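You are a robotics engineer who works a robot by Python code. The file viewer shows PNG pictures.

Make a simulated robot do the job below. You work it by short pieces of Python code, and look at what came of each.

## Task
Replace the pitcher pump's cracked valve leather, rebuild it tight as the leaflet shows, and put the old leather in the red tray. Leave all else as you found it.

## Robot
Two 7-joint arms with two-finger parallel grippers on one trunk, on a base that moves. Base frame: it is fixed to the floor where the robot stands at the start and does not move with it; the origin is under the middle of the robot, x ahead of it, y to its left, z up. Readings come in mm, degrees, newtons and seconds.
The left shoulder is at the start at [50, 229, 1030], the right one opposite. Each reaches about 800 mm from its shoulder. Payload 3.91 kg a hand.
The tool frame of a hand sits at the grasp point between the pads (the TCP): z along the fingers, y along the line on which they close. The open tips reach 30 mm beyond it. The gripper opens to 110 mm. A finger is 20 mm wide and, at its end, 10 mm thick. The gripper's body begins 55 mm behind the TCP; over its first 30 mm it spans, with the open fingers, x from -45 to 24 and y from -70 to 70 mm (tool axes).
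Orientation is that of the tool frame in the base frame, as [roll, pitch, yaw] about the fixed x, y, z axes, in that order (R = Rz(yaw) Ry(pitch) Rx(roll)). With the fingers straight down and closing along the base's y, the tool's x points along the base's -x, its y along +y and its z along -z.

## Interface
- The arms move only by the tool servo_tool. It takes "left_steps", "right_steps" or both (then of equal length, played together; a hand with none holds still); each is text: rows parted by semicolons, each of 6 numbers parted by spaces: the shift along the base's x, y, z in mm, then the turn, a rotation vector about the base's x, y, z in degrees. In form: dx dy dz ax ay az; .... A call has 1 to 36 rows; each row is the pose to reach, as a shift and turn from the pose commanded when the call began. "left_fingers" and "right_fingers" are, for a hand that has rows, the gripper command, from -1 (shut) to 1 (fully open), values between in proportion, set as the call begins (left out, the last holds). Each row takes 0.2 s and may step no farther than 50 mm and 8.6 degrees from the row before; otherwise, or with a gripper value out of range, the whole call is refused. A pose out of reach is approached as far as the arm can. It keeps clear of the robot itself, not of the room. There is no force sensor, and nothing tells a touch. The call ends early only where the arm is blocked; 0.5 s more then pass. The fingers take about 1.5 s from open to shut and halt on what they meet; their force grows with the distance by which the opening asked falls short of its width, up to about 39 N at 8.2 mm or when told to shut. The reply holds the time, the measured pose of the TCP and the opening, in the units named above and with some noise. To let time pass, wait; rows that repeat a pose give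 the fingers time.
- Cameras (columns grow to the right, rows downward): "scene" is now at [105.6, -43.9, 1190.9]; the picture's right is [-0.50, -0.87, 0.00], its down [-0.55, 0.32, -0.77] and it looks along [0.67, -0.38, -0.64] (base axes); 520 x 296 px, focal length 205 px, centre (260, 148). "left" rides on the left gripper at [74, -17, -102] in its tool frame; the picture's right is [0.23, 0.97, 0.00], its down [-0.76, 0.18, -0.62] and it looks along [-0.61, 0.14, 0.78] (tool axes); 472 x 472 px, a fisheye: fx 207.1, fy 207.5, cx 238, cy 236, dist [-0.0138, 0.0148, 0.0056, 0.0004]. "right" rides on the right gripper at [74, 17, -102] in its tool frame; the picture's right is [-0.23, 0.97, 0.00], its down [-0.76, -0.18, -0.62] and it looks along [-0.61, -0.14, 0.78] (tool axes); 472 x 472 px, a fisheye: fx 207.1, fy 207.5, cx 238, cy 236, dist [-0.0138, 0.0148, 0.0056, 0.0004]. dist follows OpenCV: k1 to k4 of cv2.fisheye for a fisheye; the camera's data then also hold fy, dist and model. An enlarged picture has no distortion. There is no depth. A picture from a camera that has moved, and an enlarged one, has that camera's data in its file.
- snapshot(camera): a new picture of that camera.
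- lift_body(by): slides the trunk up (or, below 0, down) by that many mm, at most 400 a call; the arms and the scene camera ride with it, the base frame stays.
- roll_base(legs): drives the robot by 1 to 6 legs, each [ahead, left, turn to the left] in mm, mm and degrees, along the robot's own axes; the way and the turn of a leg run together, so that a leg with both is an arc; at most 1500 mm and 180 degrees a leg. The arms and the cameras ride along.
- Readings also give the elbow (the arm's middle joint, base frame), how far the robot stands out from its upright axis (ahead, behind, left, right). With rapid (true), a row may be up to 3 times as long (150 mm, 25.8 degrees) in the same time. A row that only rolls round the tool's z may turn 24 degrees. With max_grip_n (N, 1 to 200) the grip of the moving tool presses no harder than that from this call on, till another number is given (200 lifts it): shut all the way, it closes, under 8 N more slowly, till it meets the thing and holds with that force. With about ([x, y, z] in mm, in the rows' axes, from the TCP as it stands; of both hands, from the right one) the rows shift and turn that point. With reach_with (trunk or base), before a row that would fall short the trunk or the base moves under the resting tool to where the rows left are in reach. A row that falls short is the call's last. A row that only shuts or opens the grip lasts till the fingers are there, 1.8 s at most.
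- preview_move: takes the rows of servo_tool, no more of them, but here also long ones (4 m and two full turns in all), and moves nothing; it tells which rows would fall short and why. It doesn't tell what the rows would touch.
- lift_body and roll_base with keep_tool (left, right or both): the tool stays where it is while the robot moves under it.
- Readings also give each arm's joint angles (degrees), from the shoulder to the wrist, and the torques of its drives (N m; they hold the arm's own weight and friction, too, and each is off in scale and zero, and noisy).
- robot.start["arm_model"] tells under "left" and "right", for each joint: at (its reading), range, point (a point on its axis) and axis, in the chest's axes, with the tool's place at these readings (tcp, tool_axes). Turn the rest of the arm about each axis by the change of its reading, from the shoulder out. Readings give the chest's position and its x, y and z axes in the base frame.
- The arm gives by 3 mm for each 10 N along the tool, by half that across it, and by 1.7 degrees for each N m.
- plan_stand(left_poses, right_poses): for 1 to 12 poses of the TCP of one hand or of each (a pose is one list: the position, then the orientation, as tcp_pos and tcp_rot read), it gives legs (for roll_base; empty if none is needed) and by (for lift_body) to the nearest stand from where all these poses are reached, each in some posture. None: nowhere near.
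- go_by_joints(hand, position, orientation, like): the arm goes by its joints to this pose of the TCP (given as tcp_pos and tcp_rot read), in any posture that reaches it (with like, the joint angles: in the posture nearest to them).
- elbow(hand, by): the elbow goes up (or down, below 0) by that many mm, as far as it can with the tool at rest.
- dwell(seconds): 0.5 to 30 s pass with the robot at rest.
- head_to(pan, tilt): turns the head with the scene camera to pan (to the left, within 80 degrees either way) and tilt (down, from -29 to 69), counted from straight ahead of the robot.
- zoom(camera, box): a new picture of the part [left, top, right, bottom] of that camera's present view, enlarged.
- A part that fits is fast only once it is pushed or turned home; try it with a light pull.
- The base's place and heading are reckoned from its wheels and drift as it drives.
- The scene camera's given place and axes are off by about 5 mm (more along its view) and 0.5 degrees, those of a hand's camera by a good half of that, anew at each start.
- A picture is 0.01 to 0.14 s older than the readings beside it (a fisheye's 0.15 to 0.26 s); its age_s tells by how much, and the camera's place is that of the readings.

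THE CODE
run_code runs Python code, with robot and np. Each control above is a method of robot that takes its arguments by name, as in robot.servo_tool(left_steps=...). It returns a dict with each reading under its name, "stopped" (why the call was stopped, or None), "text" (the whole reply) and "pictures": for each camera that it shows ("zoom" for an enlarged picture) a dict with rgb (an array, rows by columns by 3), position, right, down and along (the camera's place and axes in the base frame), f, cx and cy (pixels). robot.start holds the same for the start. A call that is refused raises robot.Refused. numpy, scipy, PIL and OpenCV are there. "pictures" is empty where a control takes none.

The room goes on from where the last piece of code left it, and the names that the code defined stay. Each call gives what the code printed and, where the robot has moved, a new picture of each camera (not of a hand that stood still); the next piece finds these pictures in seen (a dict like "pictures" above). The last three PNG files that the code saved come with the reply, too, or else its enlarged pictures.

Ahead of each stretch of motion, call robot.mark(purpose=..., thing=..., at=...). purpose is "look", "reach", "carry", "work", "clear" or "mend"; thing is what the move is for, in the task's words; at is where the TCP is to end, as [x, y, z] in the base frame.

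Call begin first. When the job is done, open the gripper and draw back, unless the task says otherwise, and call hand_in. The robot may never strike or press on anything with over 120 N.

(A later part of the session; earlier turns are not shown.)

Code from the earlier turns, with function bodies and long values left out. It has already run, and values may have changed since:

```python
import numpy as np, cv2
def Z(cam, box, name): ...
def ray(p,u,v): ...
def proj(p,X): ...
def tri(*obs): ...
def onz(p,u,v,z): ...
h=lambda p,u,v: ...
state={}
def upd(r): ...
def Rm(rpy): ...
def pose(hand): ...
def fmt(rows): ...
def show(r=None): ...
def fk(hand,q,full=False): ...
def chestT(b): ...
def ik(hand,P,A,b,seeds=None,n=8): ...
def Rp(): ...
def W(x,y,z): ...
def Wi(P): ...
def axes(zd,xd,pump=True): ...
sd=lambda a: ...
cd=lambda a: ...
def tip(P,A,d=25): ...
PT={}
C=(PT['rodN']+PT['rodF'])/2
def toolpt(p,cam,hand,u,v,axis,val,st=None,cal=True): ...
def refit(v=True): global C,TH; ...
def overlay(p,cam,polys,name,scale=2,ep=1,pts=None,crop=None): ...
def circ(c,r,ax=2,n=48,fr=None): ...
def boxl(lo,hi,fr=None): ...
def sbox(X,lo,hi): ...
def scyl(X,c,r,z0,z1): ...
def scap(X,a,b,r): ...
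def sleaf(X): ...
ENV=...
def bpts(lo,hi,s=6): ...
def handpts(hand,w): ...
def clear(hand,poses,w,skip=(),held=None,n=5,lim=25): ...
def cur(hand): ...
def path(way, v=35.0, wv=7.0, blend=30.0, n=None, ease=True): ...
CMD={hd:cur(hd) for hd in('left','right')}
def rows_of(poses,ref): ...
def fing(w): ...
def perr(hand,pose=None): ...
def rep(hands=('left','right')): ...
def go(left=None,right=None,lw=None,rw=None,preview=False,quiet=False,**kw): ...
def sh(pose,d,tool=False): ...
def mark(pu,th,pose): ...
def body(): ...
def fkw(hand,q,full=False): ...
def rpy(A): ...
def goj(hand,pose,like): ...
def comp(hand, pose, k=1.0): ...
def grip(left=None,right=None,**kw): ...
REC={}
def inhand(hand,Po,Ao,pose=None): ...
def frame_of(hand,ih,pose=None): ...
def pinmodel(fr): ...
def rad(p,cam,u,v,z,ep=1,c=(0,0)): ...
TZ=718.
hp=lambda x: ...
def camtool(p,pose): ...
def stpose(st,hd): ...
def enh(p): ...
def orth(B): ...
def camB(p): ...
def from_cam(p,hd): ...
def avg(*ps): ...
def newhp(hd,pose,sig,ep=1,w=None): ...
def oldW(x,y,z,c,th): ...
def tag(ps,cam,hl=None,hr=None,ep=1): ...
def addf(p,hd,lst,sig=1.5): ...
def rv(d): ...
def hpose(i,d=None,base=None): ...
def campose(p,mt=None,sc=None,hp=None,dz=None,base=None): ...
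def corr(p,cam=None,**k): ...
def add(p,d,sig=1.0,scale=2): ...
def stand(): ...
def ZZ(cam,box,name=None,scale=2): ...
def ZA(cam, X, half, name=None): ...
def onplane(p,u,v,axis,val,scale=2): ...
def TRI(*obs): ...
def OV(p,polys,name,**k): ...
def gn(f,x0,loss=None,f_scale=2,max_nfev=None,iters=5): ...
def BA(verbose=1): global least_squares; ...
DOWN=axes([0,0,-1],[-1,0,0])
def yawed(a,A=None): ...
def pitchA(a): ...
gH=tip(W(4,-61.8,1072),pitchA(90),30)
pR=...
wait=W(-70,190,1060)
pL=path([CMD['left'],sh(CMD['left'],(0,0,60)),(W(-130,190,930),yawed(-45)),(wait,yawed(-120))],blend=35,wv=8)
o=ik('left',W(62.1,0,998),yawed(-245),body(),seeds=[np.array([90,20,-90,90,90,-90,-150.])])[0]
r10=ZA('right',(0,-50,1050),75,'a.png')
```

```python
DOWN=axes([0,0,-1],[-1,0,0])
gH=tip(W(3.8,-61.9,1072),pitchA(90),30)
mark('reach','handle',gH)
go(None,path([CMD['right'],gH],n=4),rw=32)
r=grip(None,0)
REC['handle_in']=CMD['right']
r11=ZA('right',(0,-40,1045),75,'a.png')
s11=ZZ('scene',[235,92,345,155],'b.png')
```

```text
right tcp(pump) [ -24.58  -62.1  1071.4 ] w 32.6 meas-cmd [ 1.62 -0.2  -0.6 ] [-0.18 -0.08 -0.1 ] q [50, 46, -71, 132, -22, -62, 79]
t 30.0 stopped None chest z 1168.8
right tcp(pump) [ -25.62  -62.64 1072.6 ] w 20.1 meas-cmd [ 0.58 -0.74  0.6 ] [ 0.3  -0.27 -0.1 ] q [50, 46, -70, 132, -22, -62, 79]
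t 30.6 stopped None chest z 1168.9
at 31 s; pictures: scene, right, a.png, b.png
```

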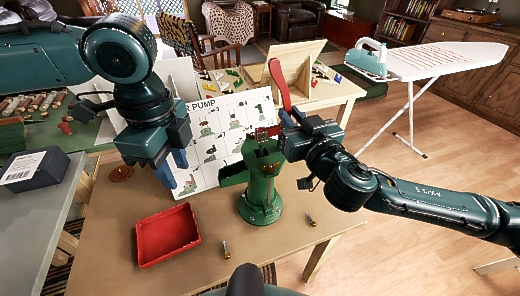

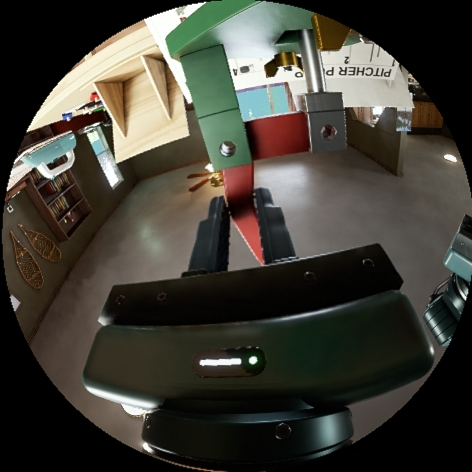

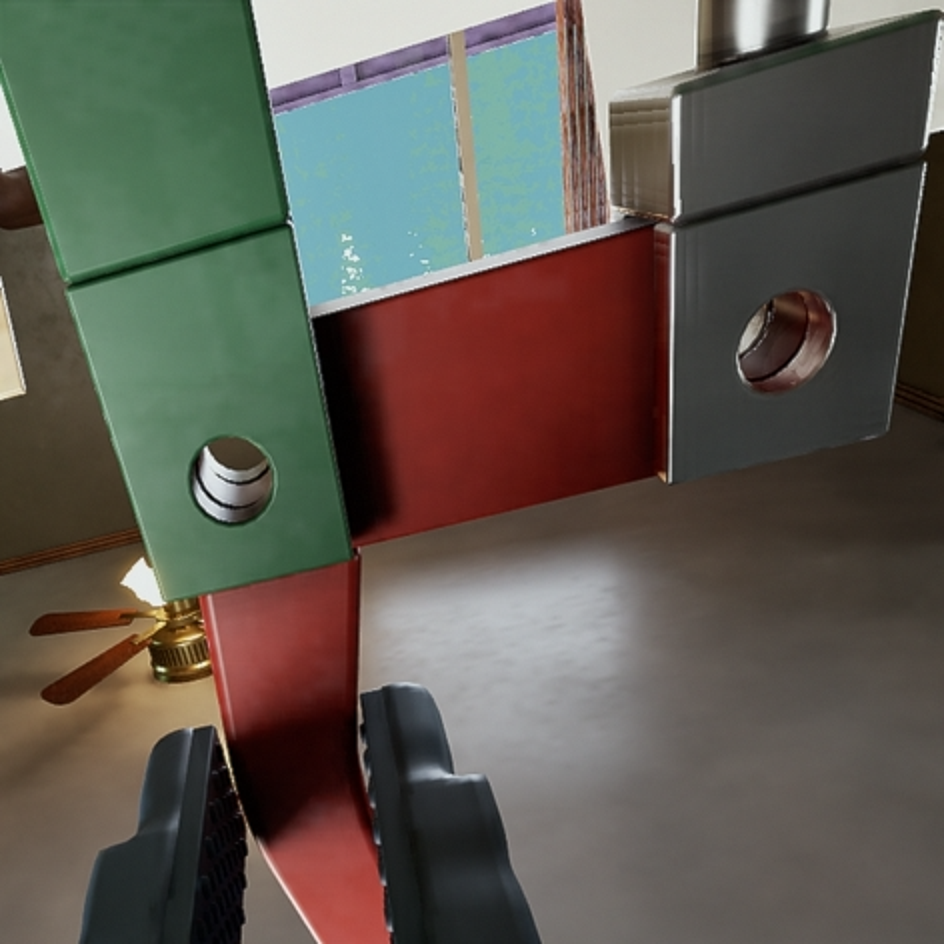

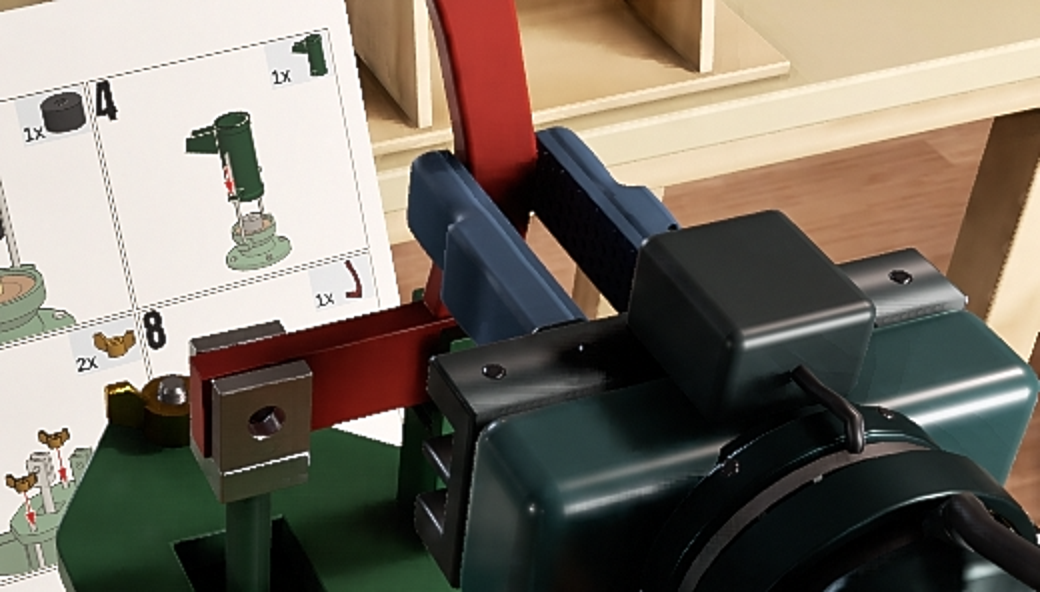

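```python
t=sh(CMD['right'],(0,0,42))
mark('work','handle',t)
r=go(None,path([CMD['right'],t],n=6))
r12=ZA('right',(0,-35,1065),95,'a.png')
s12=ZZ('scene',[235,105,345,168],'b.png')
```

```text
right tcp(pump) [ -24.76  -61.52 1113.  ] w 19.7 meas-cmd [ 1.44  0.38 -1.  ] [-0.25  0.16  0.2 ] q [57, 45, -68, 135, -12, -66, 75]
t 32.3 stopped None chest z 1169.1
at 32 s; pictures: scene, right, a.png, b.png
```

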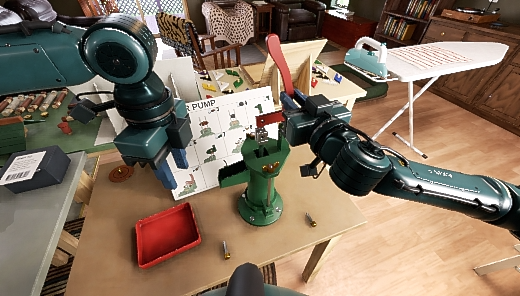

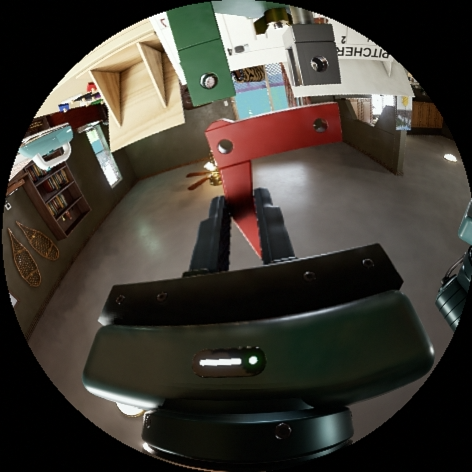

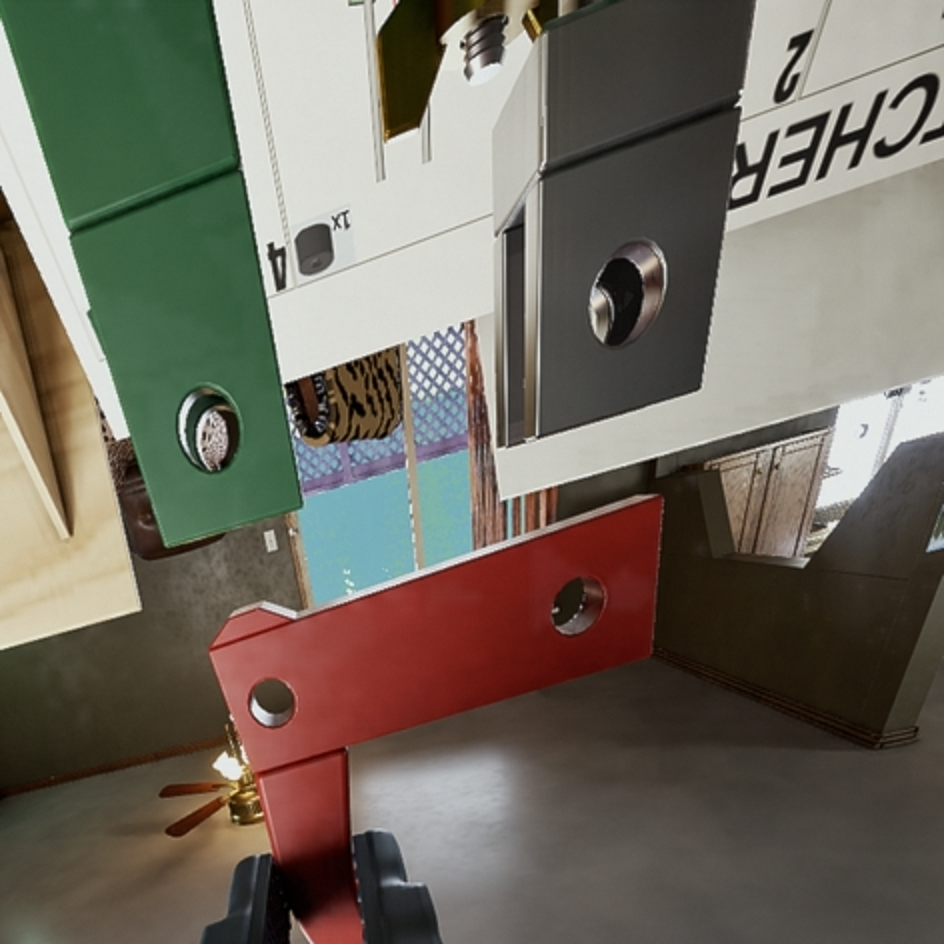

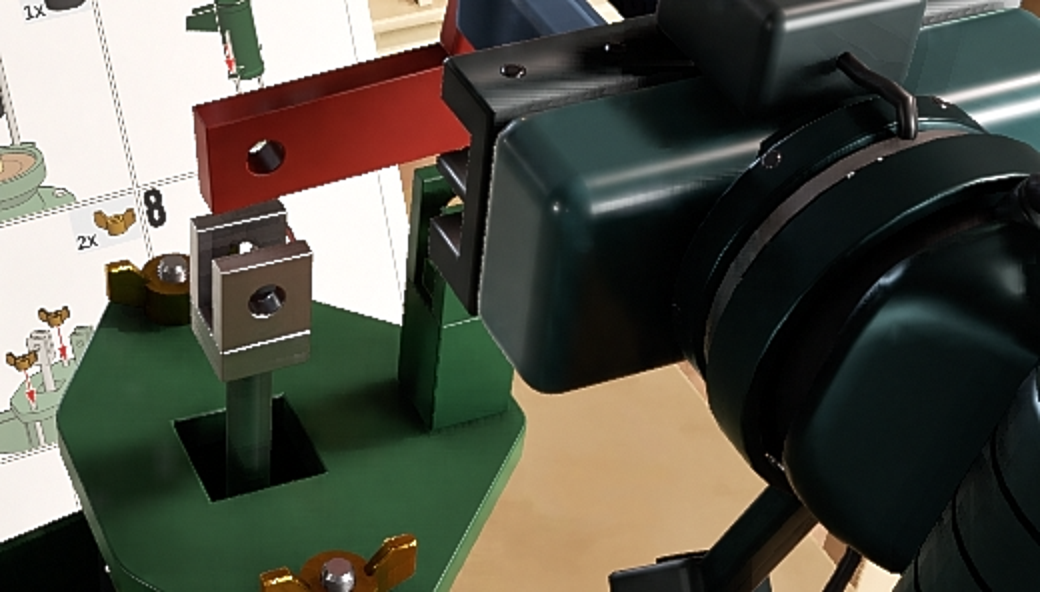

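```python
print('holeB',onplane(r12,272,703,0,-5),'holeA',onplane(r12,579,606,0,-5),TRI((r12,579,606),(s12,266,156)),TRI((r12,652,657),(s12,208,126)),TRI((r12,663,499),(s12,213,212)))
print('keel',[onplane(r12,u,v,0,-5)[1:] for u,v in [(210,651),(232,618),(258,609),(298,619),(663,499),(652,657)]])
def totool(hand,Xp,pose=None):
    P,A=pose or CMD[hand]; return ((np.array(Xp)@Rp().T+C)-P)@A
hp_=np.vstack([bpts((-5,-72,1004),(5,15,1038),4)]+[bpts((-5,y-11,z-8),(5,y+11,z+8),4) for y,z in [(-60,1046),(-62,1062),(-62,1078),(-58,1094),(-54,1110),(-48,1126),(-41,1142),(-33,1158),(-27,1174),(-23,1186)]])
HELD_H=totool('right',hp_,REC['handle_in'])
del ENV['handle']
ENV['pinB']=lambda X:sbox(X,(-131,-139,TZ),(-78,-121,TZ+16)); ENV['pinA']=lambda X:sbox(X,(-131,131,TZ),(-78,149,TZ+16))
dH=tip(W(-70,-258,TZ+1.6),DOWN,30)
pR=path([CMD['right'],(W(-45,-190,1100),pitchA(68)),(W(-70,-250,920),pitchA(15)),sh(dH,(0,0,70)),sh(dH,(0,0,10))],blend=45,v=40)
print(len(pR),clear('right',pR+[dH],20,held=HELD_H,n=7,lim=35))
pre=(W(-62.1,0,1075),yawed(-245))
pL=path([CMD['left'],(W(-70,150,1075),yawed(-190)),(W(-66,75,1078),yawed(-235)),pre],blend=35,wv=8,n=len(pR)+3)
print(len(pL),clear('left',pL,36))
def hh(pL,pR,wl,wr,heldR=None,heldL=None):
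    from scipy.spatial import cKDTree
    a=np.vstack(list(handpts('left',wl).values())+([heldL] if heldL is not None else []));b=np.vstack(list(handpts('right',wr).values())+([heldR] if heldR is not None else []))
    n=max(len(pL),len(pR)); out=[]
    for i in range(n):
        P,A=pL[min(i,len(pL)-1)];Q,B=pR[min(i,len(pR)-1)]
        out.append(cKDTree(a@A.T+P).query(b@B.T+Q)[0].min())
    return round(min(out),1),int(np.argmin(out))
print('hands',hh(pL,pR,36,20,HELD_H))
go(pL,pR+[dH],preview=True)
```

```text
holeB [  -5.   -61.8 1066.9] holeA [  -5.    -1.3 1063.6] (array([  -5. ,   -1.6, 1063.8]), [0.4, 0.4]) (array([  -5.4,   12.7, 1075.8]), [0.4, 0.4]) (array([  -5. ,   11.5, 1050.9]), [0.3, 0.3])
keel [array([ -71., 1055.]), array([ -65.1, 1050.6]), array([ -59.9, 1050.4]), array([ -53. , 1053.6]), array([  11.7, 1050.7]), array([  13.2, 1075.7])]
17 [('held/table', 0.4, 17), ('held/post', 0.9, 1), ('finger/table', 1.6, 17), ('held/clevis', 6.3, 0)]
20 [('finger/clevis', 22.7, 19)]
hands (np.float64(120.8), 0)
20 rows: every row is in reach
at 32 s; pictures: scene
```

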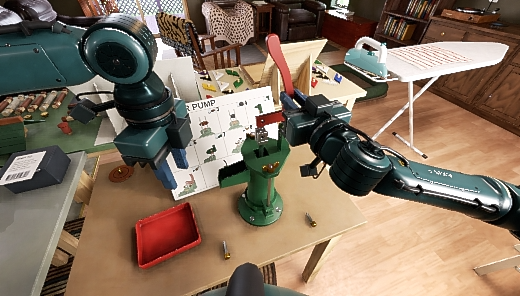

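```python
pR=path([CMD['right'],(W(-45,-190,1125),pitchA(68)),(W(-70,-250,920),pitchA(15)),sh(dH,(0,0,70)),sh(dH,(0,0,8))],blend=45,v=40)
pR+=path([pR[-1],dH],n=3,ease=False)
pre=(W(-62.1,0,1026),yawed(-245))
pL=path([CMD['left'],(W(-70,150,1075),yawed(-190)),(W(-66,60,1080),yawed(-238)),(W(-62.1,0,1075),yawed(-245)),pre],blend=25,wv=8)
print(len(pR),clear('right',pR,20,held=HELD_H,n=7,lim=35),len(pL),clear('left',pL,36),hh(pL,pR,36,20,HELD_H))
mark('carry','handle',dH)
r=go(pL,pR)
r13=ZZ('right',[170,70,350,250],'a.png')
l11=ZA('left',(-62,0,975),55,'b.png')
s13=ZZ('scene',[225,124,311,173],'c.png')
```

```text
20 [('held/table', 0.4, 19), ('finger/table', 1.6, 19), ('held/post', 9.0, 0), ('held/clevis', 9.0, 0)] 20 [('finger/nutN', 9.0, 19), ('finger/clevis', 14.9, 19), ('finger/rods', 20.4, 19)] (np.float64(119.9), 0)
left tcp(pump) [ -61.     -1.29 1025.  ] w 36.3 meas-cmd [ 1.1  -1.29 -1.  ] [0.09 0.04 0.1 ] q [94, 7, -88, 87, 94, -93, -147]
right tcp(pump) [ -70.45 -257.4   750.3 ] w 19.7 meas-cmd [-0.45  0.6   0.7 ] [-0.  -0.1 -0.2] q [60, 43, -85, 74, 72, -69, 16]
t 36.7 stopped None chest z 1173.1
at 37 s; pictures: scene, right, left, a.png, b.png, c.png
```

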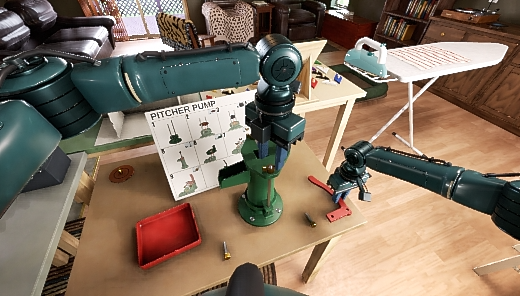

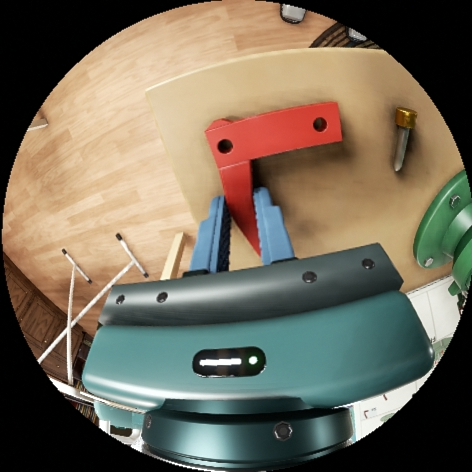

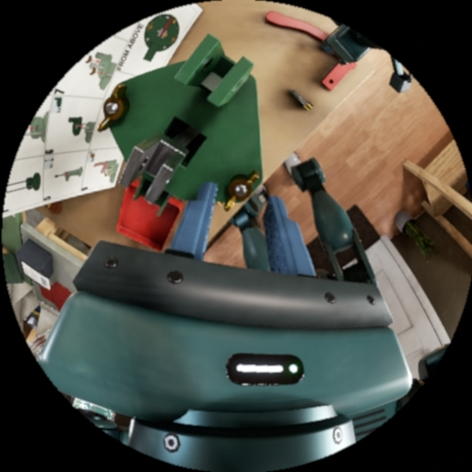

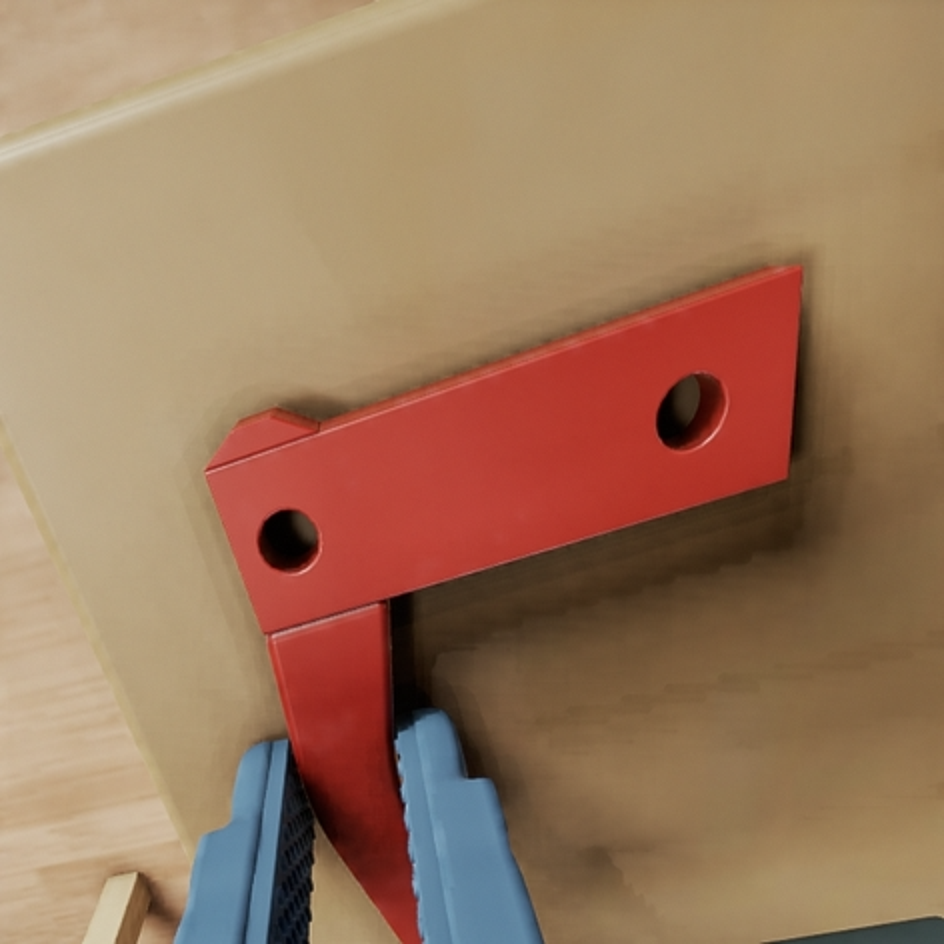

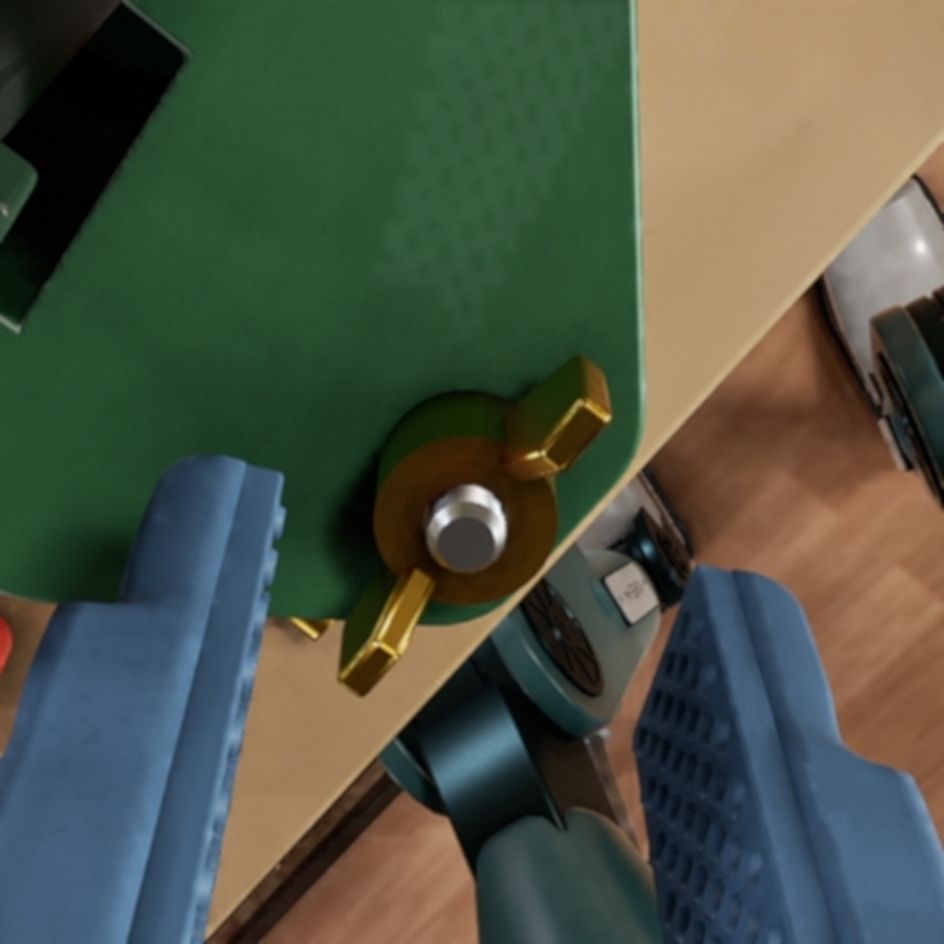

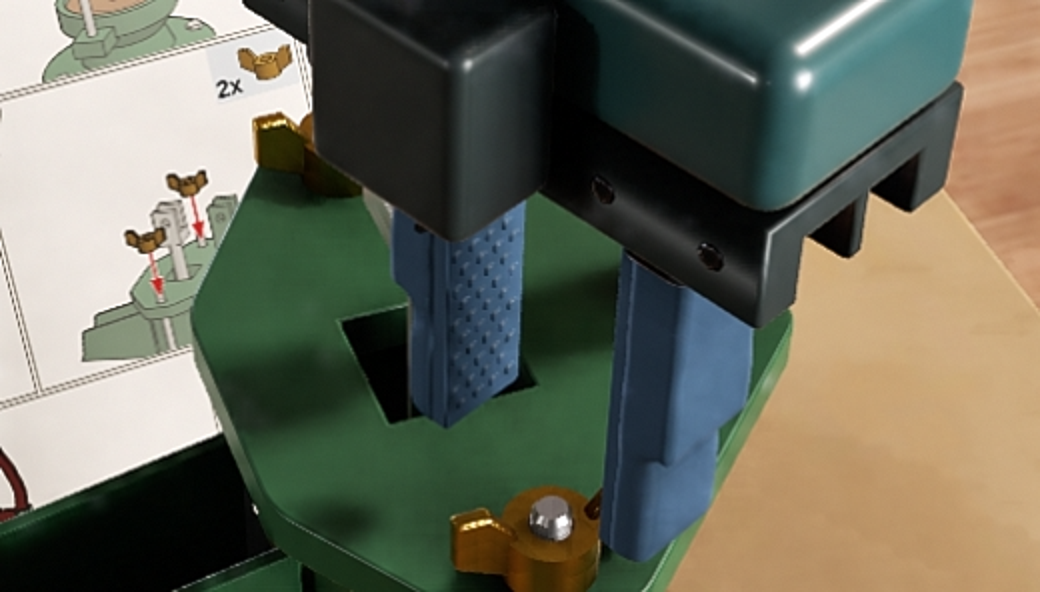

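```python
print('rodN',onplane(l11,466,543,2,982),TRI((l11,466,543),(s13,550,507)))
print('hub top',[onplane(l11,u,v,2,977.5)[:2] for u,v in [(374,520),(557,520),(465,436),(465,606)]])
print('wings',[onplane(l11,u,v,2,987)[:2] for u,v in [(600,409),(350,688)]])
print('handle holes on table',onplane(r13,290,541,2,728),onplane(r13,692,411,2,728))
l12=ZA('left',(62,0,975),25,'a.png')
l13=ZA('left',(0,-60,1020),45,'b.png')
```

```text
rodN [-61.8  -0.1 982. ] (array([-61.7,   0.1, 982.1]), [0.2, 0.2])
hub top [array([-54.2,   5.5]), array([-68.9,  -6.1]), array([-55.9,  -7.3]), array([-67.7,   7.5])]
wings [array([-61.4, -20.1]), array([-61. ,  18.3])]
handle holes on table [-117.1 -257.8  728. ] [-120.8 -197.4  728. ]
at 37 s; pictures: a.png, b.png
```

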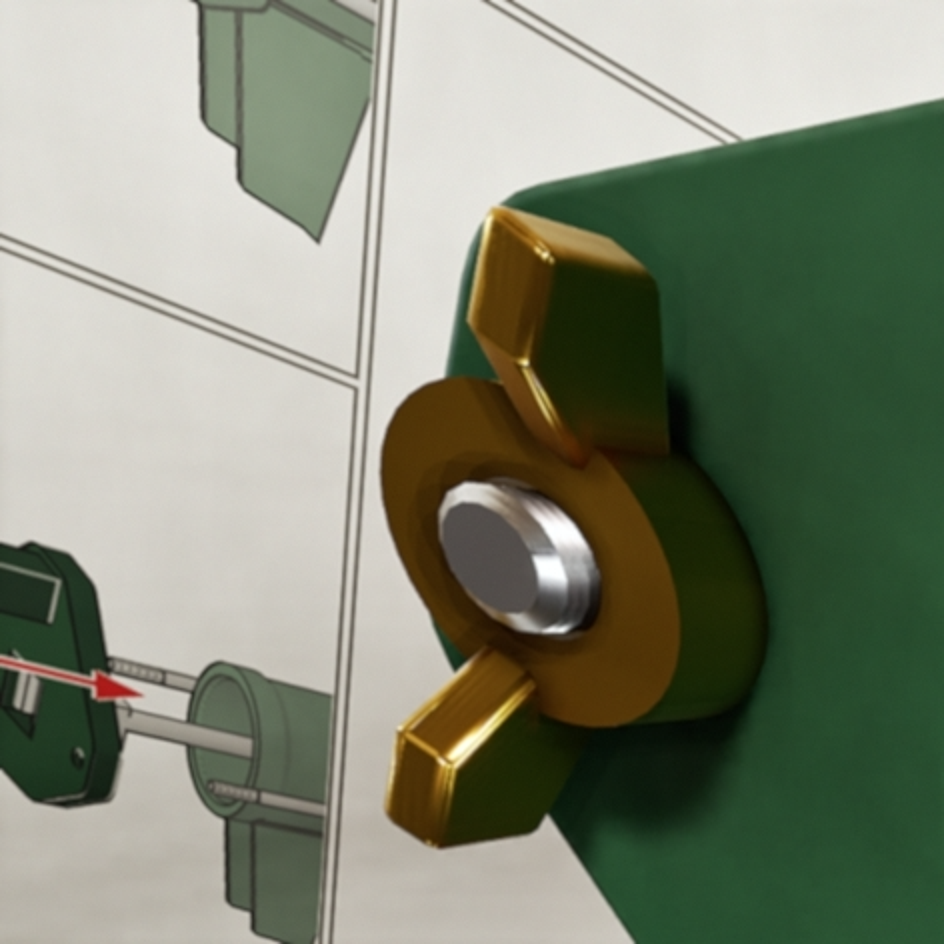

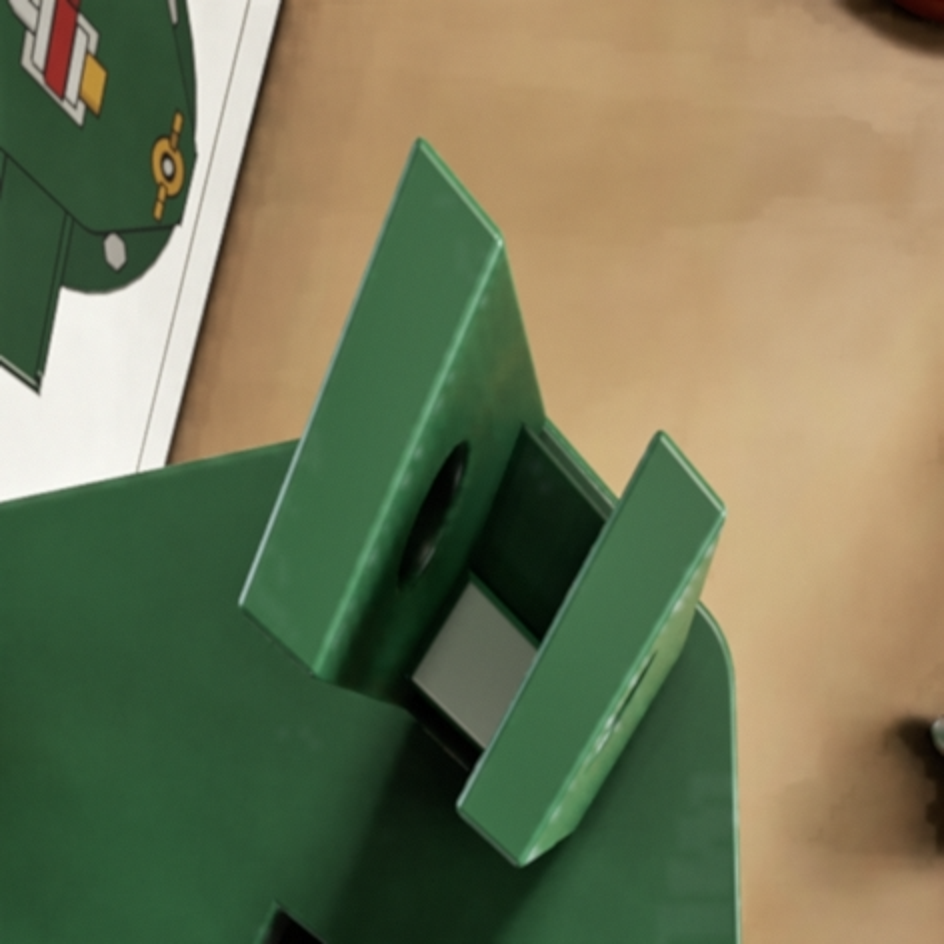

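```python
add(l12,dict(rodF=(488,557)),1.5); add(l11,dict(rodN=(466,543),hNR=(189,54),hNL=(17,331))); add(l13,dict(pNRt=(727,512),pNLt=(524,868)),1.5); add(s13,dict(rodN=(550,507)))
add(r10,dict(pNRt=(289,548),pNLt=(448,511)),1.5)
sg=refit(0); print([ (n,Wi(PT[n])) for n in('rodN','rodF','pNRt','pNLt')])
print([onplane(l13,u,v,2,1037.8)[:2] for u,v in [(419,138),(502,240),(240,605),(318,677),(660,431),(727,512),(457,805),(524,868)]])
print('far wings',[onplane(l12,u,v,2,987)[:2] for u,v in [(522,232),(413,833)]])
DOWN=axes([0,0,-1],[-1,0,0])
REC['handle_down']=CMD['right']
mark('clear','handle',CMD['right'])
grip(None,34,quiet=True)
RN=Wi(PT['rodN']);RF=Wi(PT['rodF'])
gN=(W(RN[0],RN[1],997.6),yawed(-245))
# right hand waits beside the pump, fingers down, its camera facing the pump
watch=(W(-10,-215,1010),yawed(-90))
pR=path([CMD['right'],sh(CMD['right'],(0,0,70)),watch],blend=30,wv=8)
pL=path([CMD['left'],gN],n=5)
print(len(pR),clear('right',pR,40),hh(pL,pR,36,40))
go(pL,pR,preview=True)
```

```text
[ 531.8 -277.7    0. ] -7.2139928646791915
[('rodN', array([-62.1,  -0. , 981.9])), ('rodF', array([ 62.1,  -0. , 981.7])), ('pNRt', array([ -11.5,  -71.5, 1037.7])), ('pNLt', array([ -11.6,  -48.1, 1037.7]))]
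[array([ 11.2, -71.4]), array([  5.7, -71.4]), array([ 11.2, -48.2]), array([  5.5, -48.2]), array([ -5.9, -71.4]), array([-11.5, -71.4]), array([ -5.7, -48.2]), array([-11.7, -48.1])]
far wings [array([ 60.7, -20.1]), array([60.5, 18.3])]
16 [('finger/table', 13.2, 0)] (np.float64(4.2), 13)
16 rows: every row is in reach
at 38 s; pictures: scene, right
```

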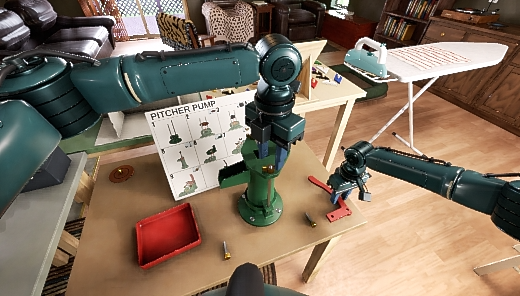

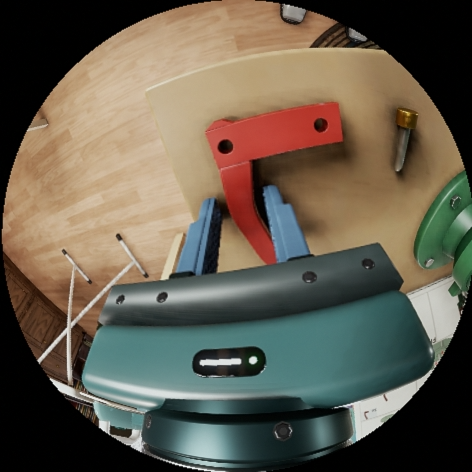

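```python
def rollA(a): return axes([0,sd(a),-cd(a)],[-1,0,0])
watch=tip(W(0,-150,955),rollA(65),30)
pR=path([CMD['right'],sh(CMD['right'],(0,0,60)),watch],blend=30,wv=8)
pL=path([CMD['left'],gN],n=5)
print(len(pR),clear('right',pR,40),hh(pL,pR,36,40),hh([(gN[0],yawed(a)) for a in range(0,360,10)],[watch],36,40))
go(pL,pR,preview=True)
mark('reach','near wing nut',gN)
go(pL,pR,lw=32)
r=grip(0,None)
l14=ZA('left',(-62,0,975),45,'a.png')
r14=ZA('right',(-62,0,975),28,'b.png')
```

```text
12 [('finger/table', 13.7, 0)] (np.float64(109.0), 11) (np.float64(95.0), 35)
12 rows: every row is in reach
left tcp(pump) [-61.88  -0.5  997.3 ] w 32.4 meas-cmd [ 0.24 -0.5  -0.3 ] [-0.    0.    0.21] q [92, 8, -89, 88, 92, -91, -146]
right tcp(pump) [   0.61 -176.44  967.8 ] w 33.6 meas-cmd [0.61 0.74 0.12] [-0.2   0.2   0.01] q [65, 33, -58, 48, 128, -97, -5]
t 40.8 stopped None chest z 1171.4
left tcp(pump) [-61.61  -0.26 997.3 ] w 16.7 meas-cmd [ 0.52 -0.26 -0.3 ] [-0.    0.    0.11] q [92, 8, -89, 88, 92, -91, -146]
t 41.6 stopped None chest z 1171.4
at 42 s; pictures: scene, right, left, a.png, b.png
```

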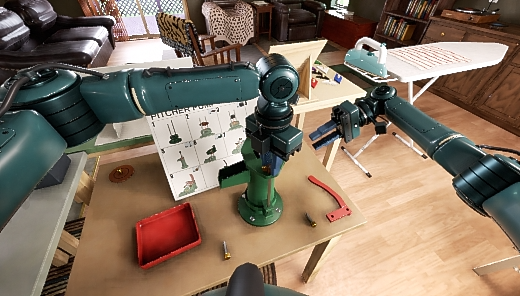

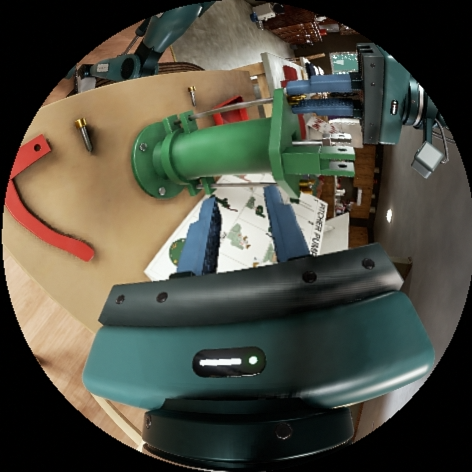

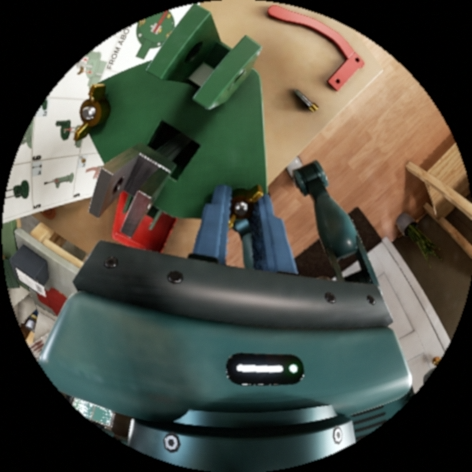

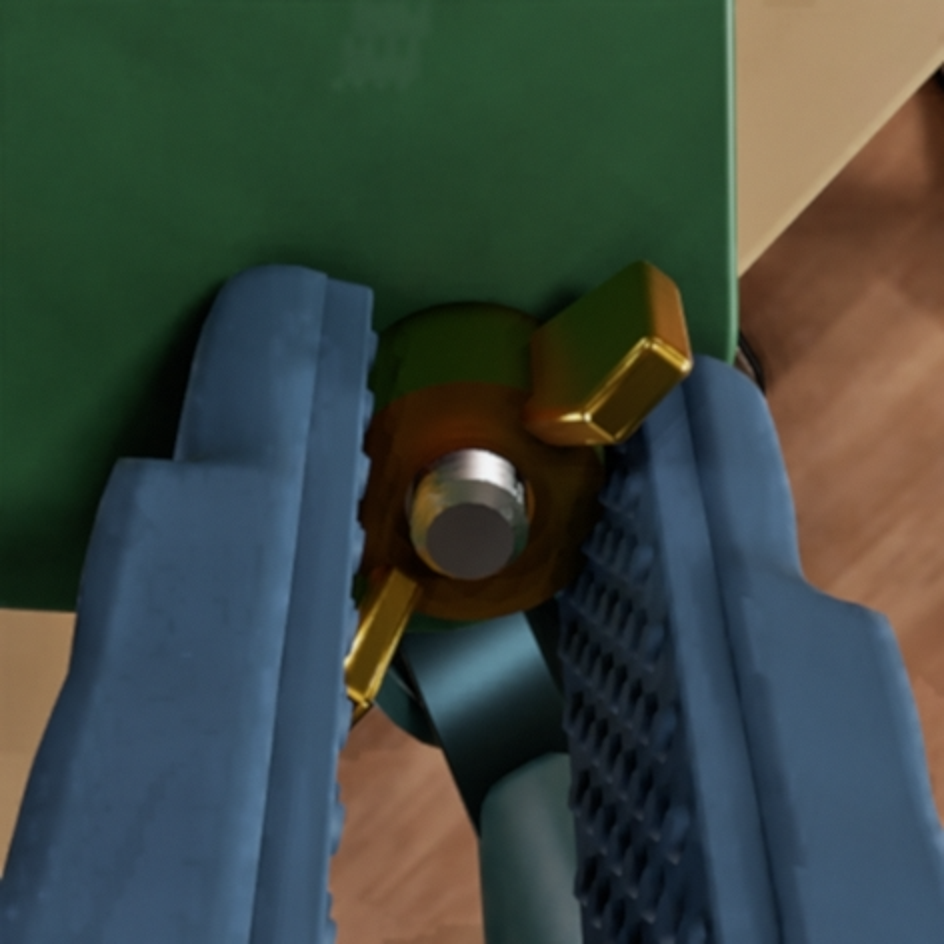

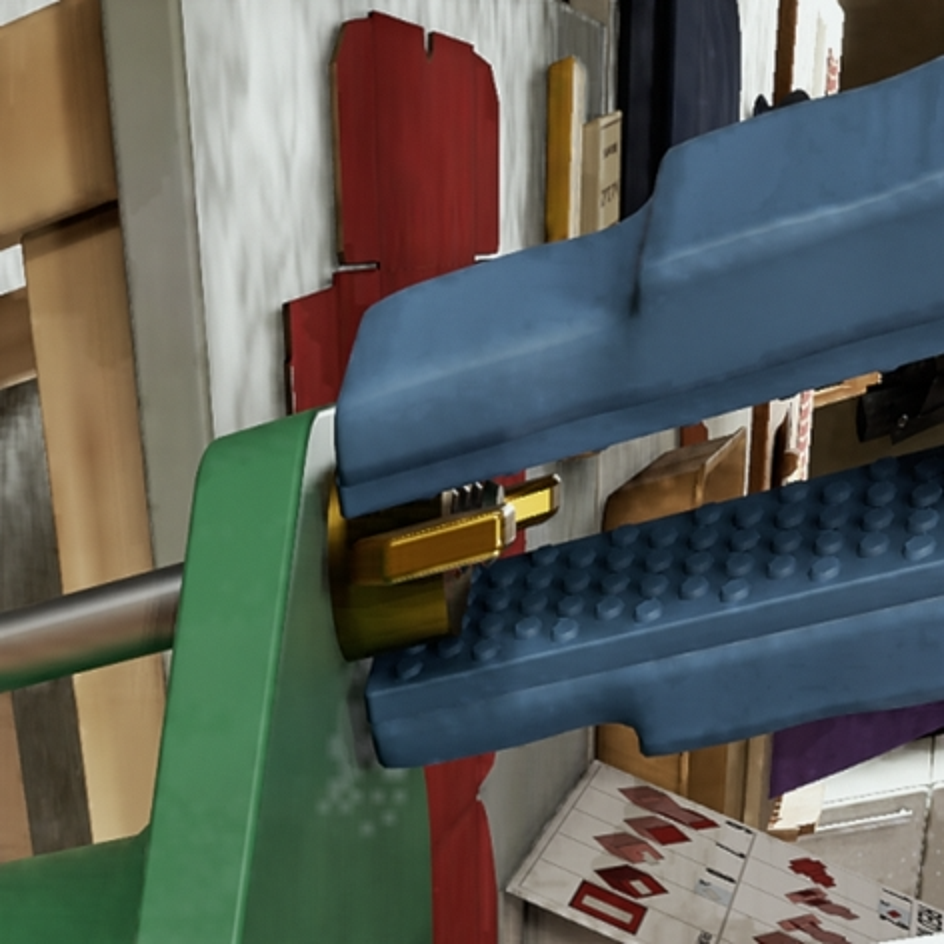

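```python
YAW=-245.
def turn(hand,deg,rise=0.,step=20.,quiet=False,**kw):
    n=int(np.ceil(abs(deg)/step))+1
    sp=np.ones(n); sp[0]=sp[-1]=.5; s=np.cumsum(sp)/sp.sum()
    P,A=CMD[hand]; rows=[[0,0,rise*t,0,0,deg*t] for t in s]
    r=upd(robot.servo_tool(**{hand+'_steps':fmt(rows)},**kw))
    CMD[hand]=(P+[0,0,rise],rv([0,0,deg])@A)
    if r['stopped']: print(r['text'])
    if not quiet: rep([hand])
    return r
mark('work','near wing nut',gN)
r=turn('left',180,1.0); YAW+=180
print(state['left_joint torques'])
l15=ZA('left',(-62,0,975),45,'a.png')
r15=ZA('right',(-62,0,975),28,'b.png')
```

```text
left tcp(pump) [-62.8    0.39 998.4 ] w 16.7 meas-cmd [-0.67  0.39 -0.2 ] [-0.04  0.09  0.11] q [94, 8, -92, 88, 94, -89, 33]
t 44.0 stopped None chest z 1174.4
[13.55, -0.88, 6.14, -1.39, -0.05, -0.13, 0.05]
at 44 s; pictures: scene, left, a.png, b.png
```

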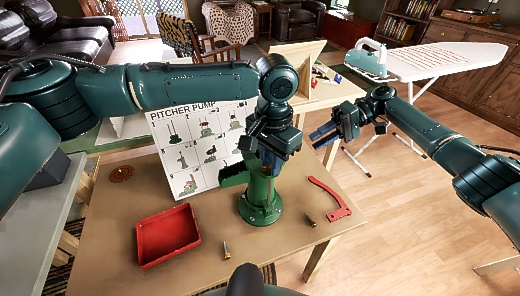

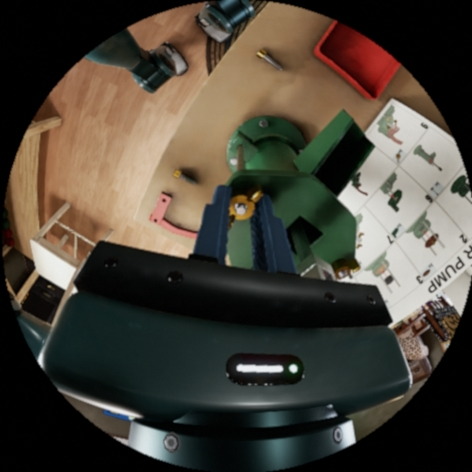

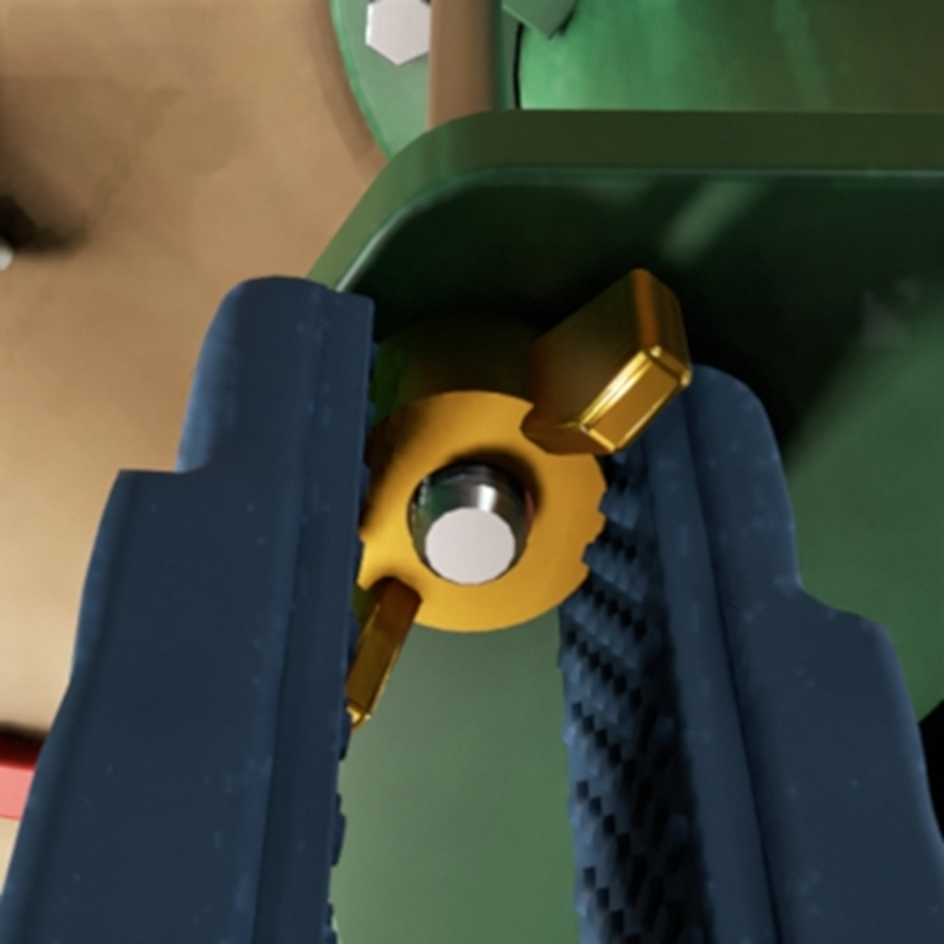

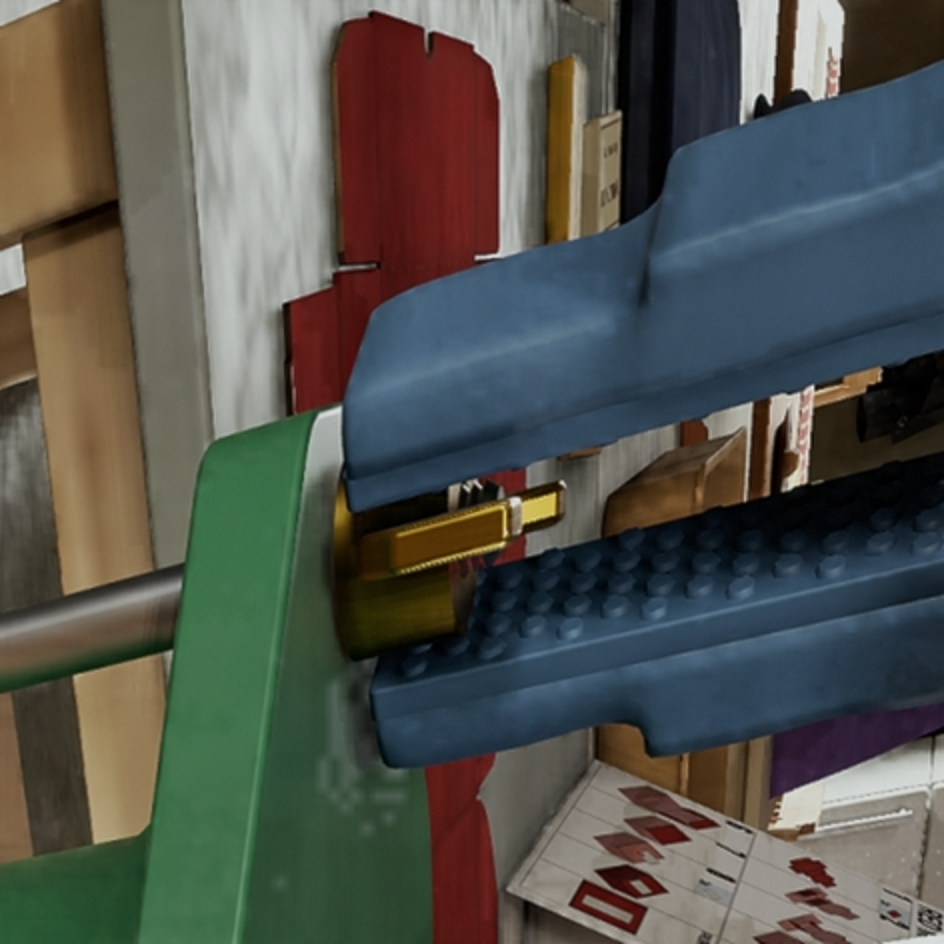

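```python
r=turn('left',135,2.2); YAW+=135
print(state['left_joint torques'])
l15=ZA('left',(-62,0,975),45,'a.png')
r16=ZA('right',(-62,0,975),28,'b.png')
```

```text
left tcp(pump) [-62.8    0.39 998.9 ] w 16.7 meas-cmd [-0.67  0.39 -1.9 ] [-0.   -0.    0.21] q [98, 7, -97, 88, 99, -84, 168]
t 46.1 stopped None chest z 1174.8
[15.9, -0.1, 7.42, -1.91, -0.11, -0.03, 0.11]
at 46 s; pictures: scene, left, a.png, b.png
```

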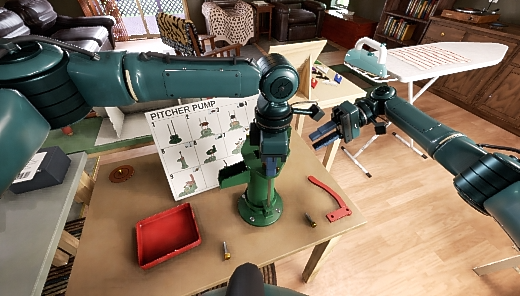

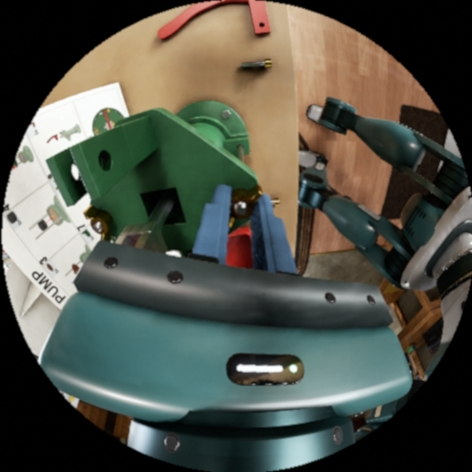

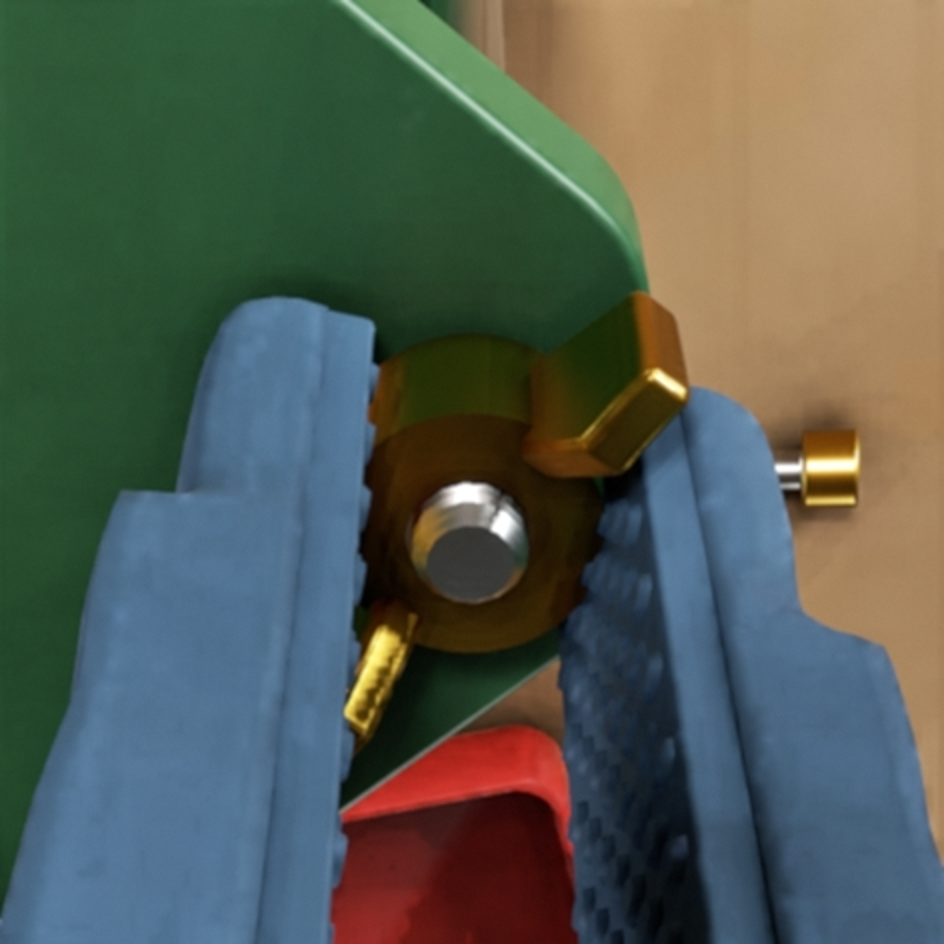

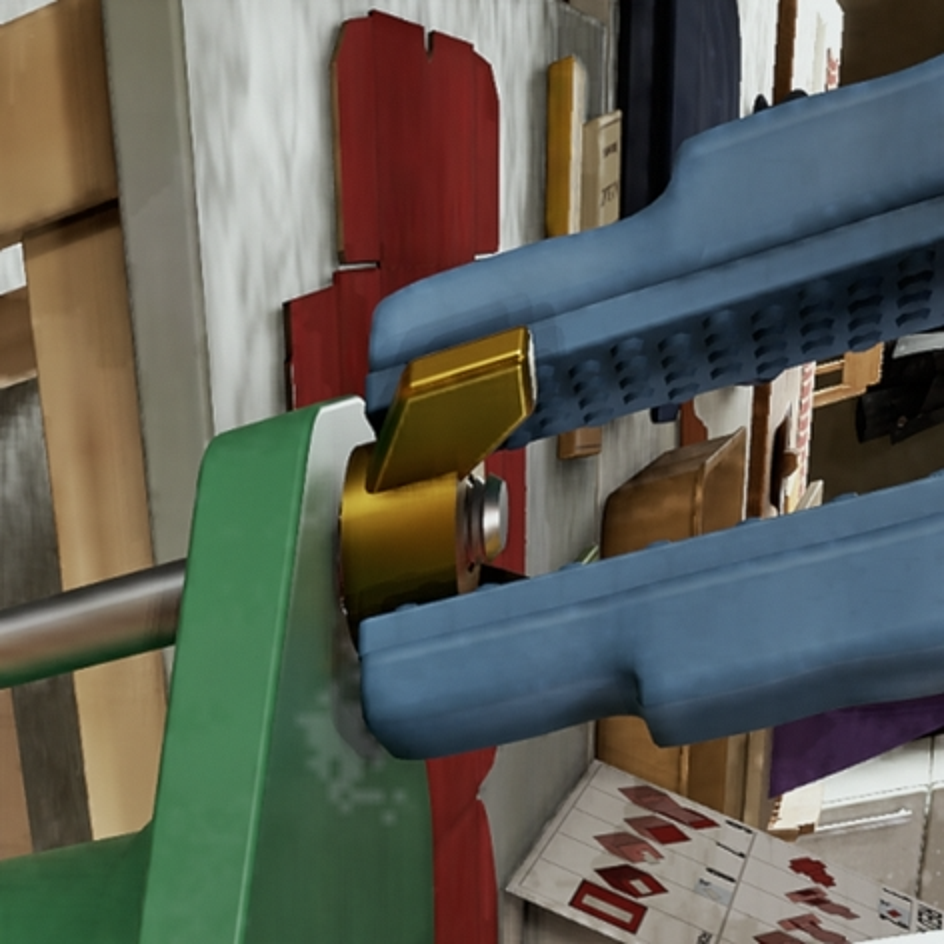

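```python
PITCH=1.25
NUT=dict(turns=315.,z0=997.6)
def regrip(hand,back,z,w=50):
    P,A=CMD[hand]; t=(np.array([P[0],P[1],z]),A)
    go(**{hand:[CMD[hand]]},**{hand[0]+'w':w},quiet=True)
    turn(hand,back,z-P[2],step=23,quiet=True)
    go(**{hand:[CMD[hand]]},**{hand[0]+'w':0},quiet=True)
    print('regrip: z meas',state[hand+'_tcp_pos'][2],'cmd %.1f'%CMD[hand][0][2],'w',state[hand+'_width'],'tq',state[hand+'_joint torques'])
mark('work','near wing nut',CMD['left'])
regrip('left',-235,NUT['z0']+NUT['turns']/360*PITCH)
r=turn('left',235,235/360*PITCH+1.7,step=23); NUT['turns']+=235
print(state['left_joint torques'])
l15=ZA('left',(-62,0,977),45,'a.png')
r16=ZA('right',(-62,0,975),28,'b.png')
```

```text
regrip: z meas 1000.7 cmd 998.7 w 16.9 tq [13.18, -0.15, 5.66, -0.42, 0.15, -0.36, -0.03]
left tcp(pump) [-62.37  -0.66 999.1 ] w 16.7 meas-cmd [-0.24 -0.66 -2.11] [-0.21  0.29  0.31] q [99, 8, -97, 88, 99, -84, 168]
t 53.5 stopped None chest z 1169.9
[14.82, 1.01, 5.57, -1.83, -0.14, -0.46, 0.05]
at 53 s; pictures: scene, a.png, b.png
```

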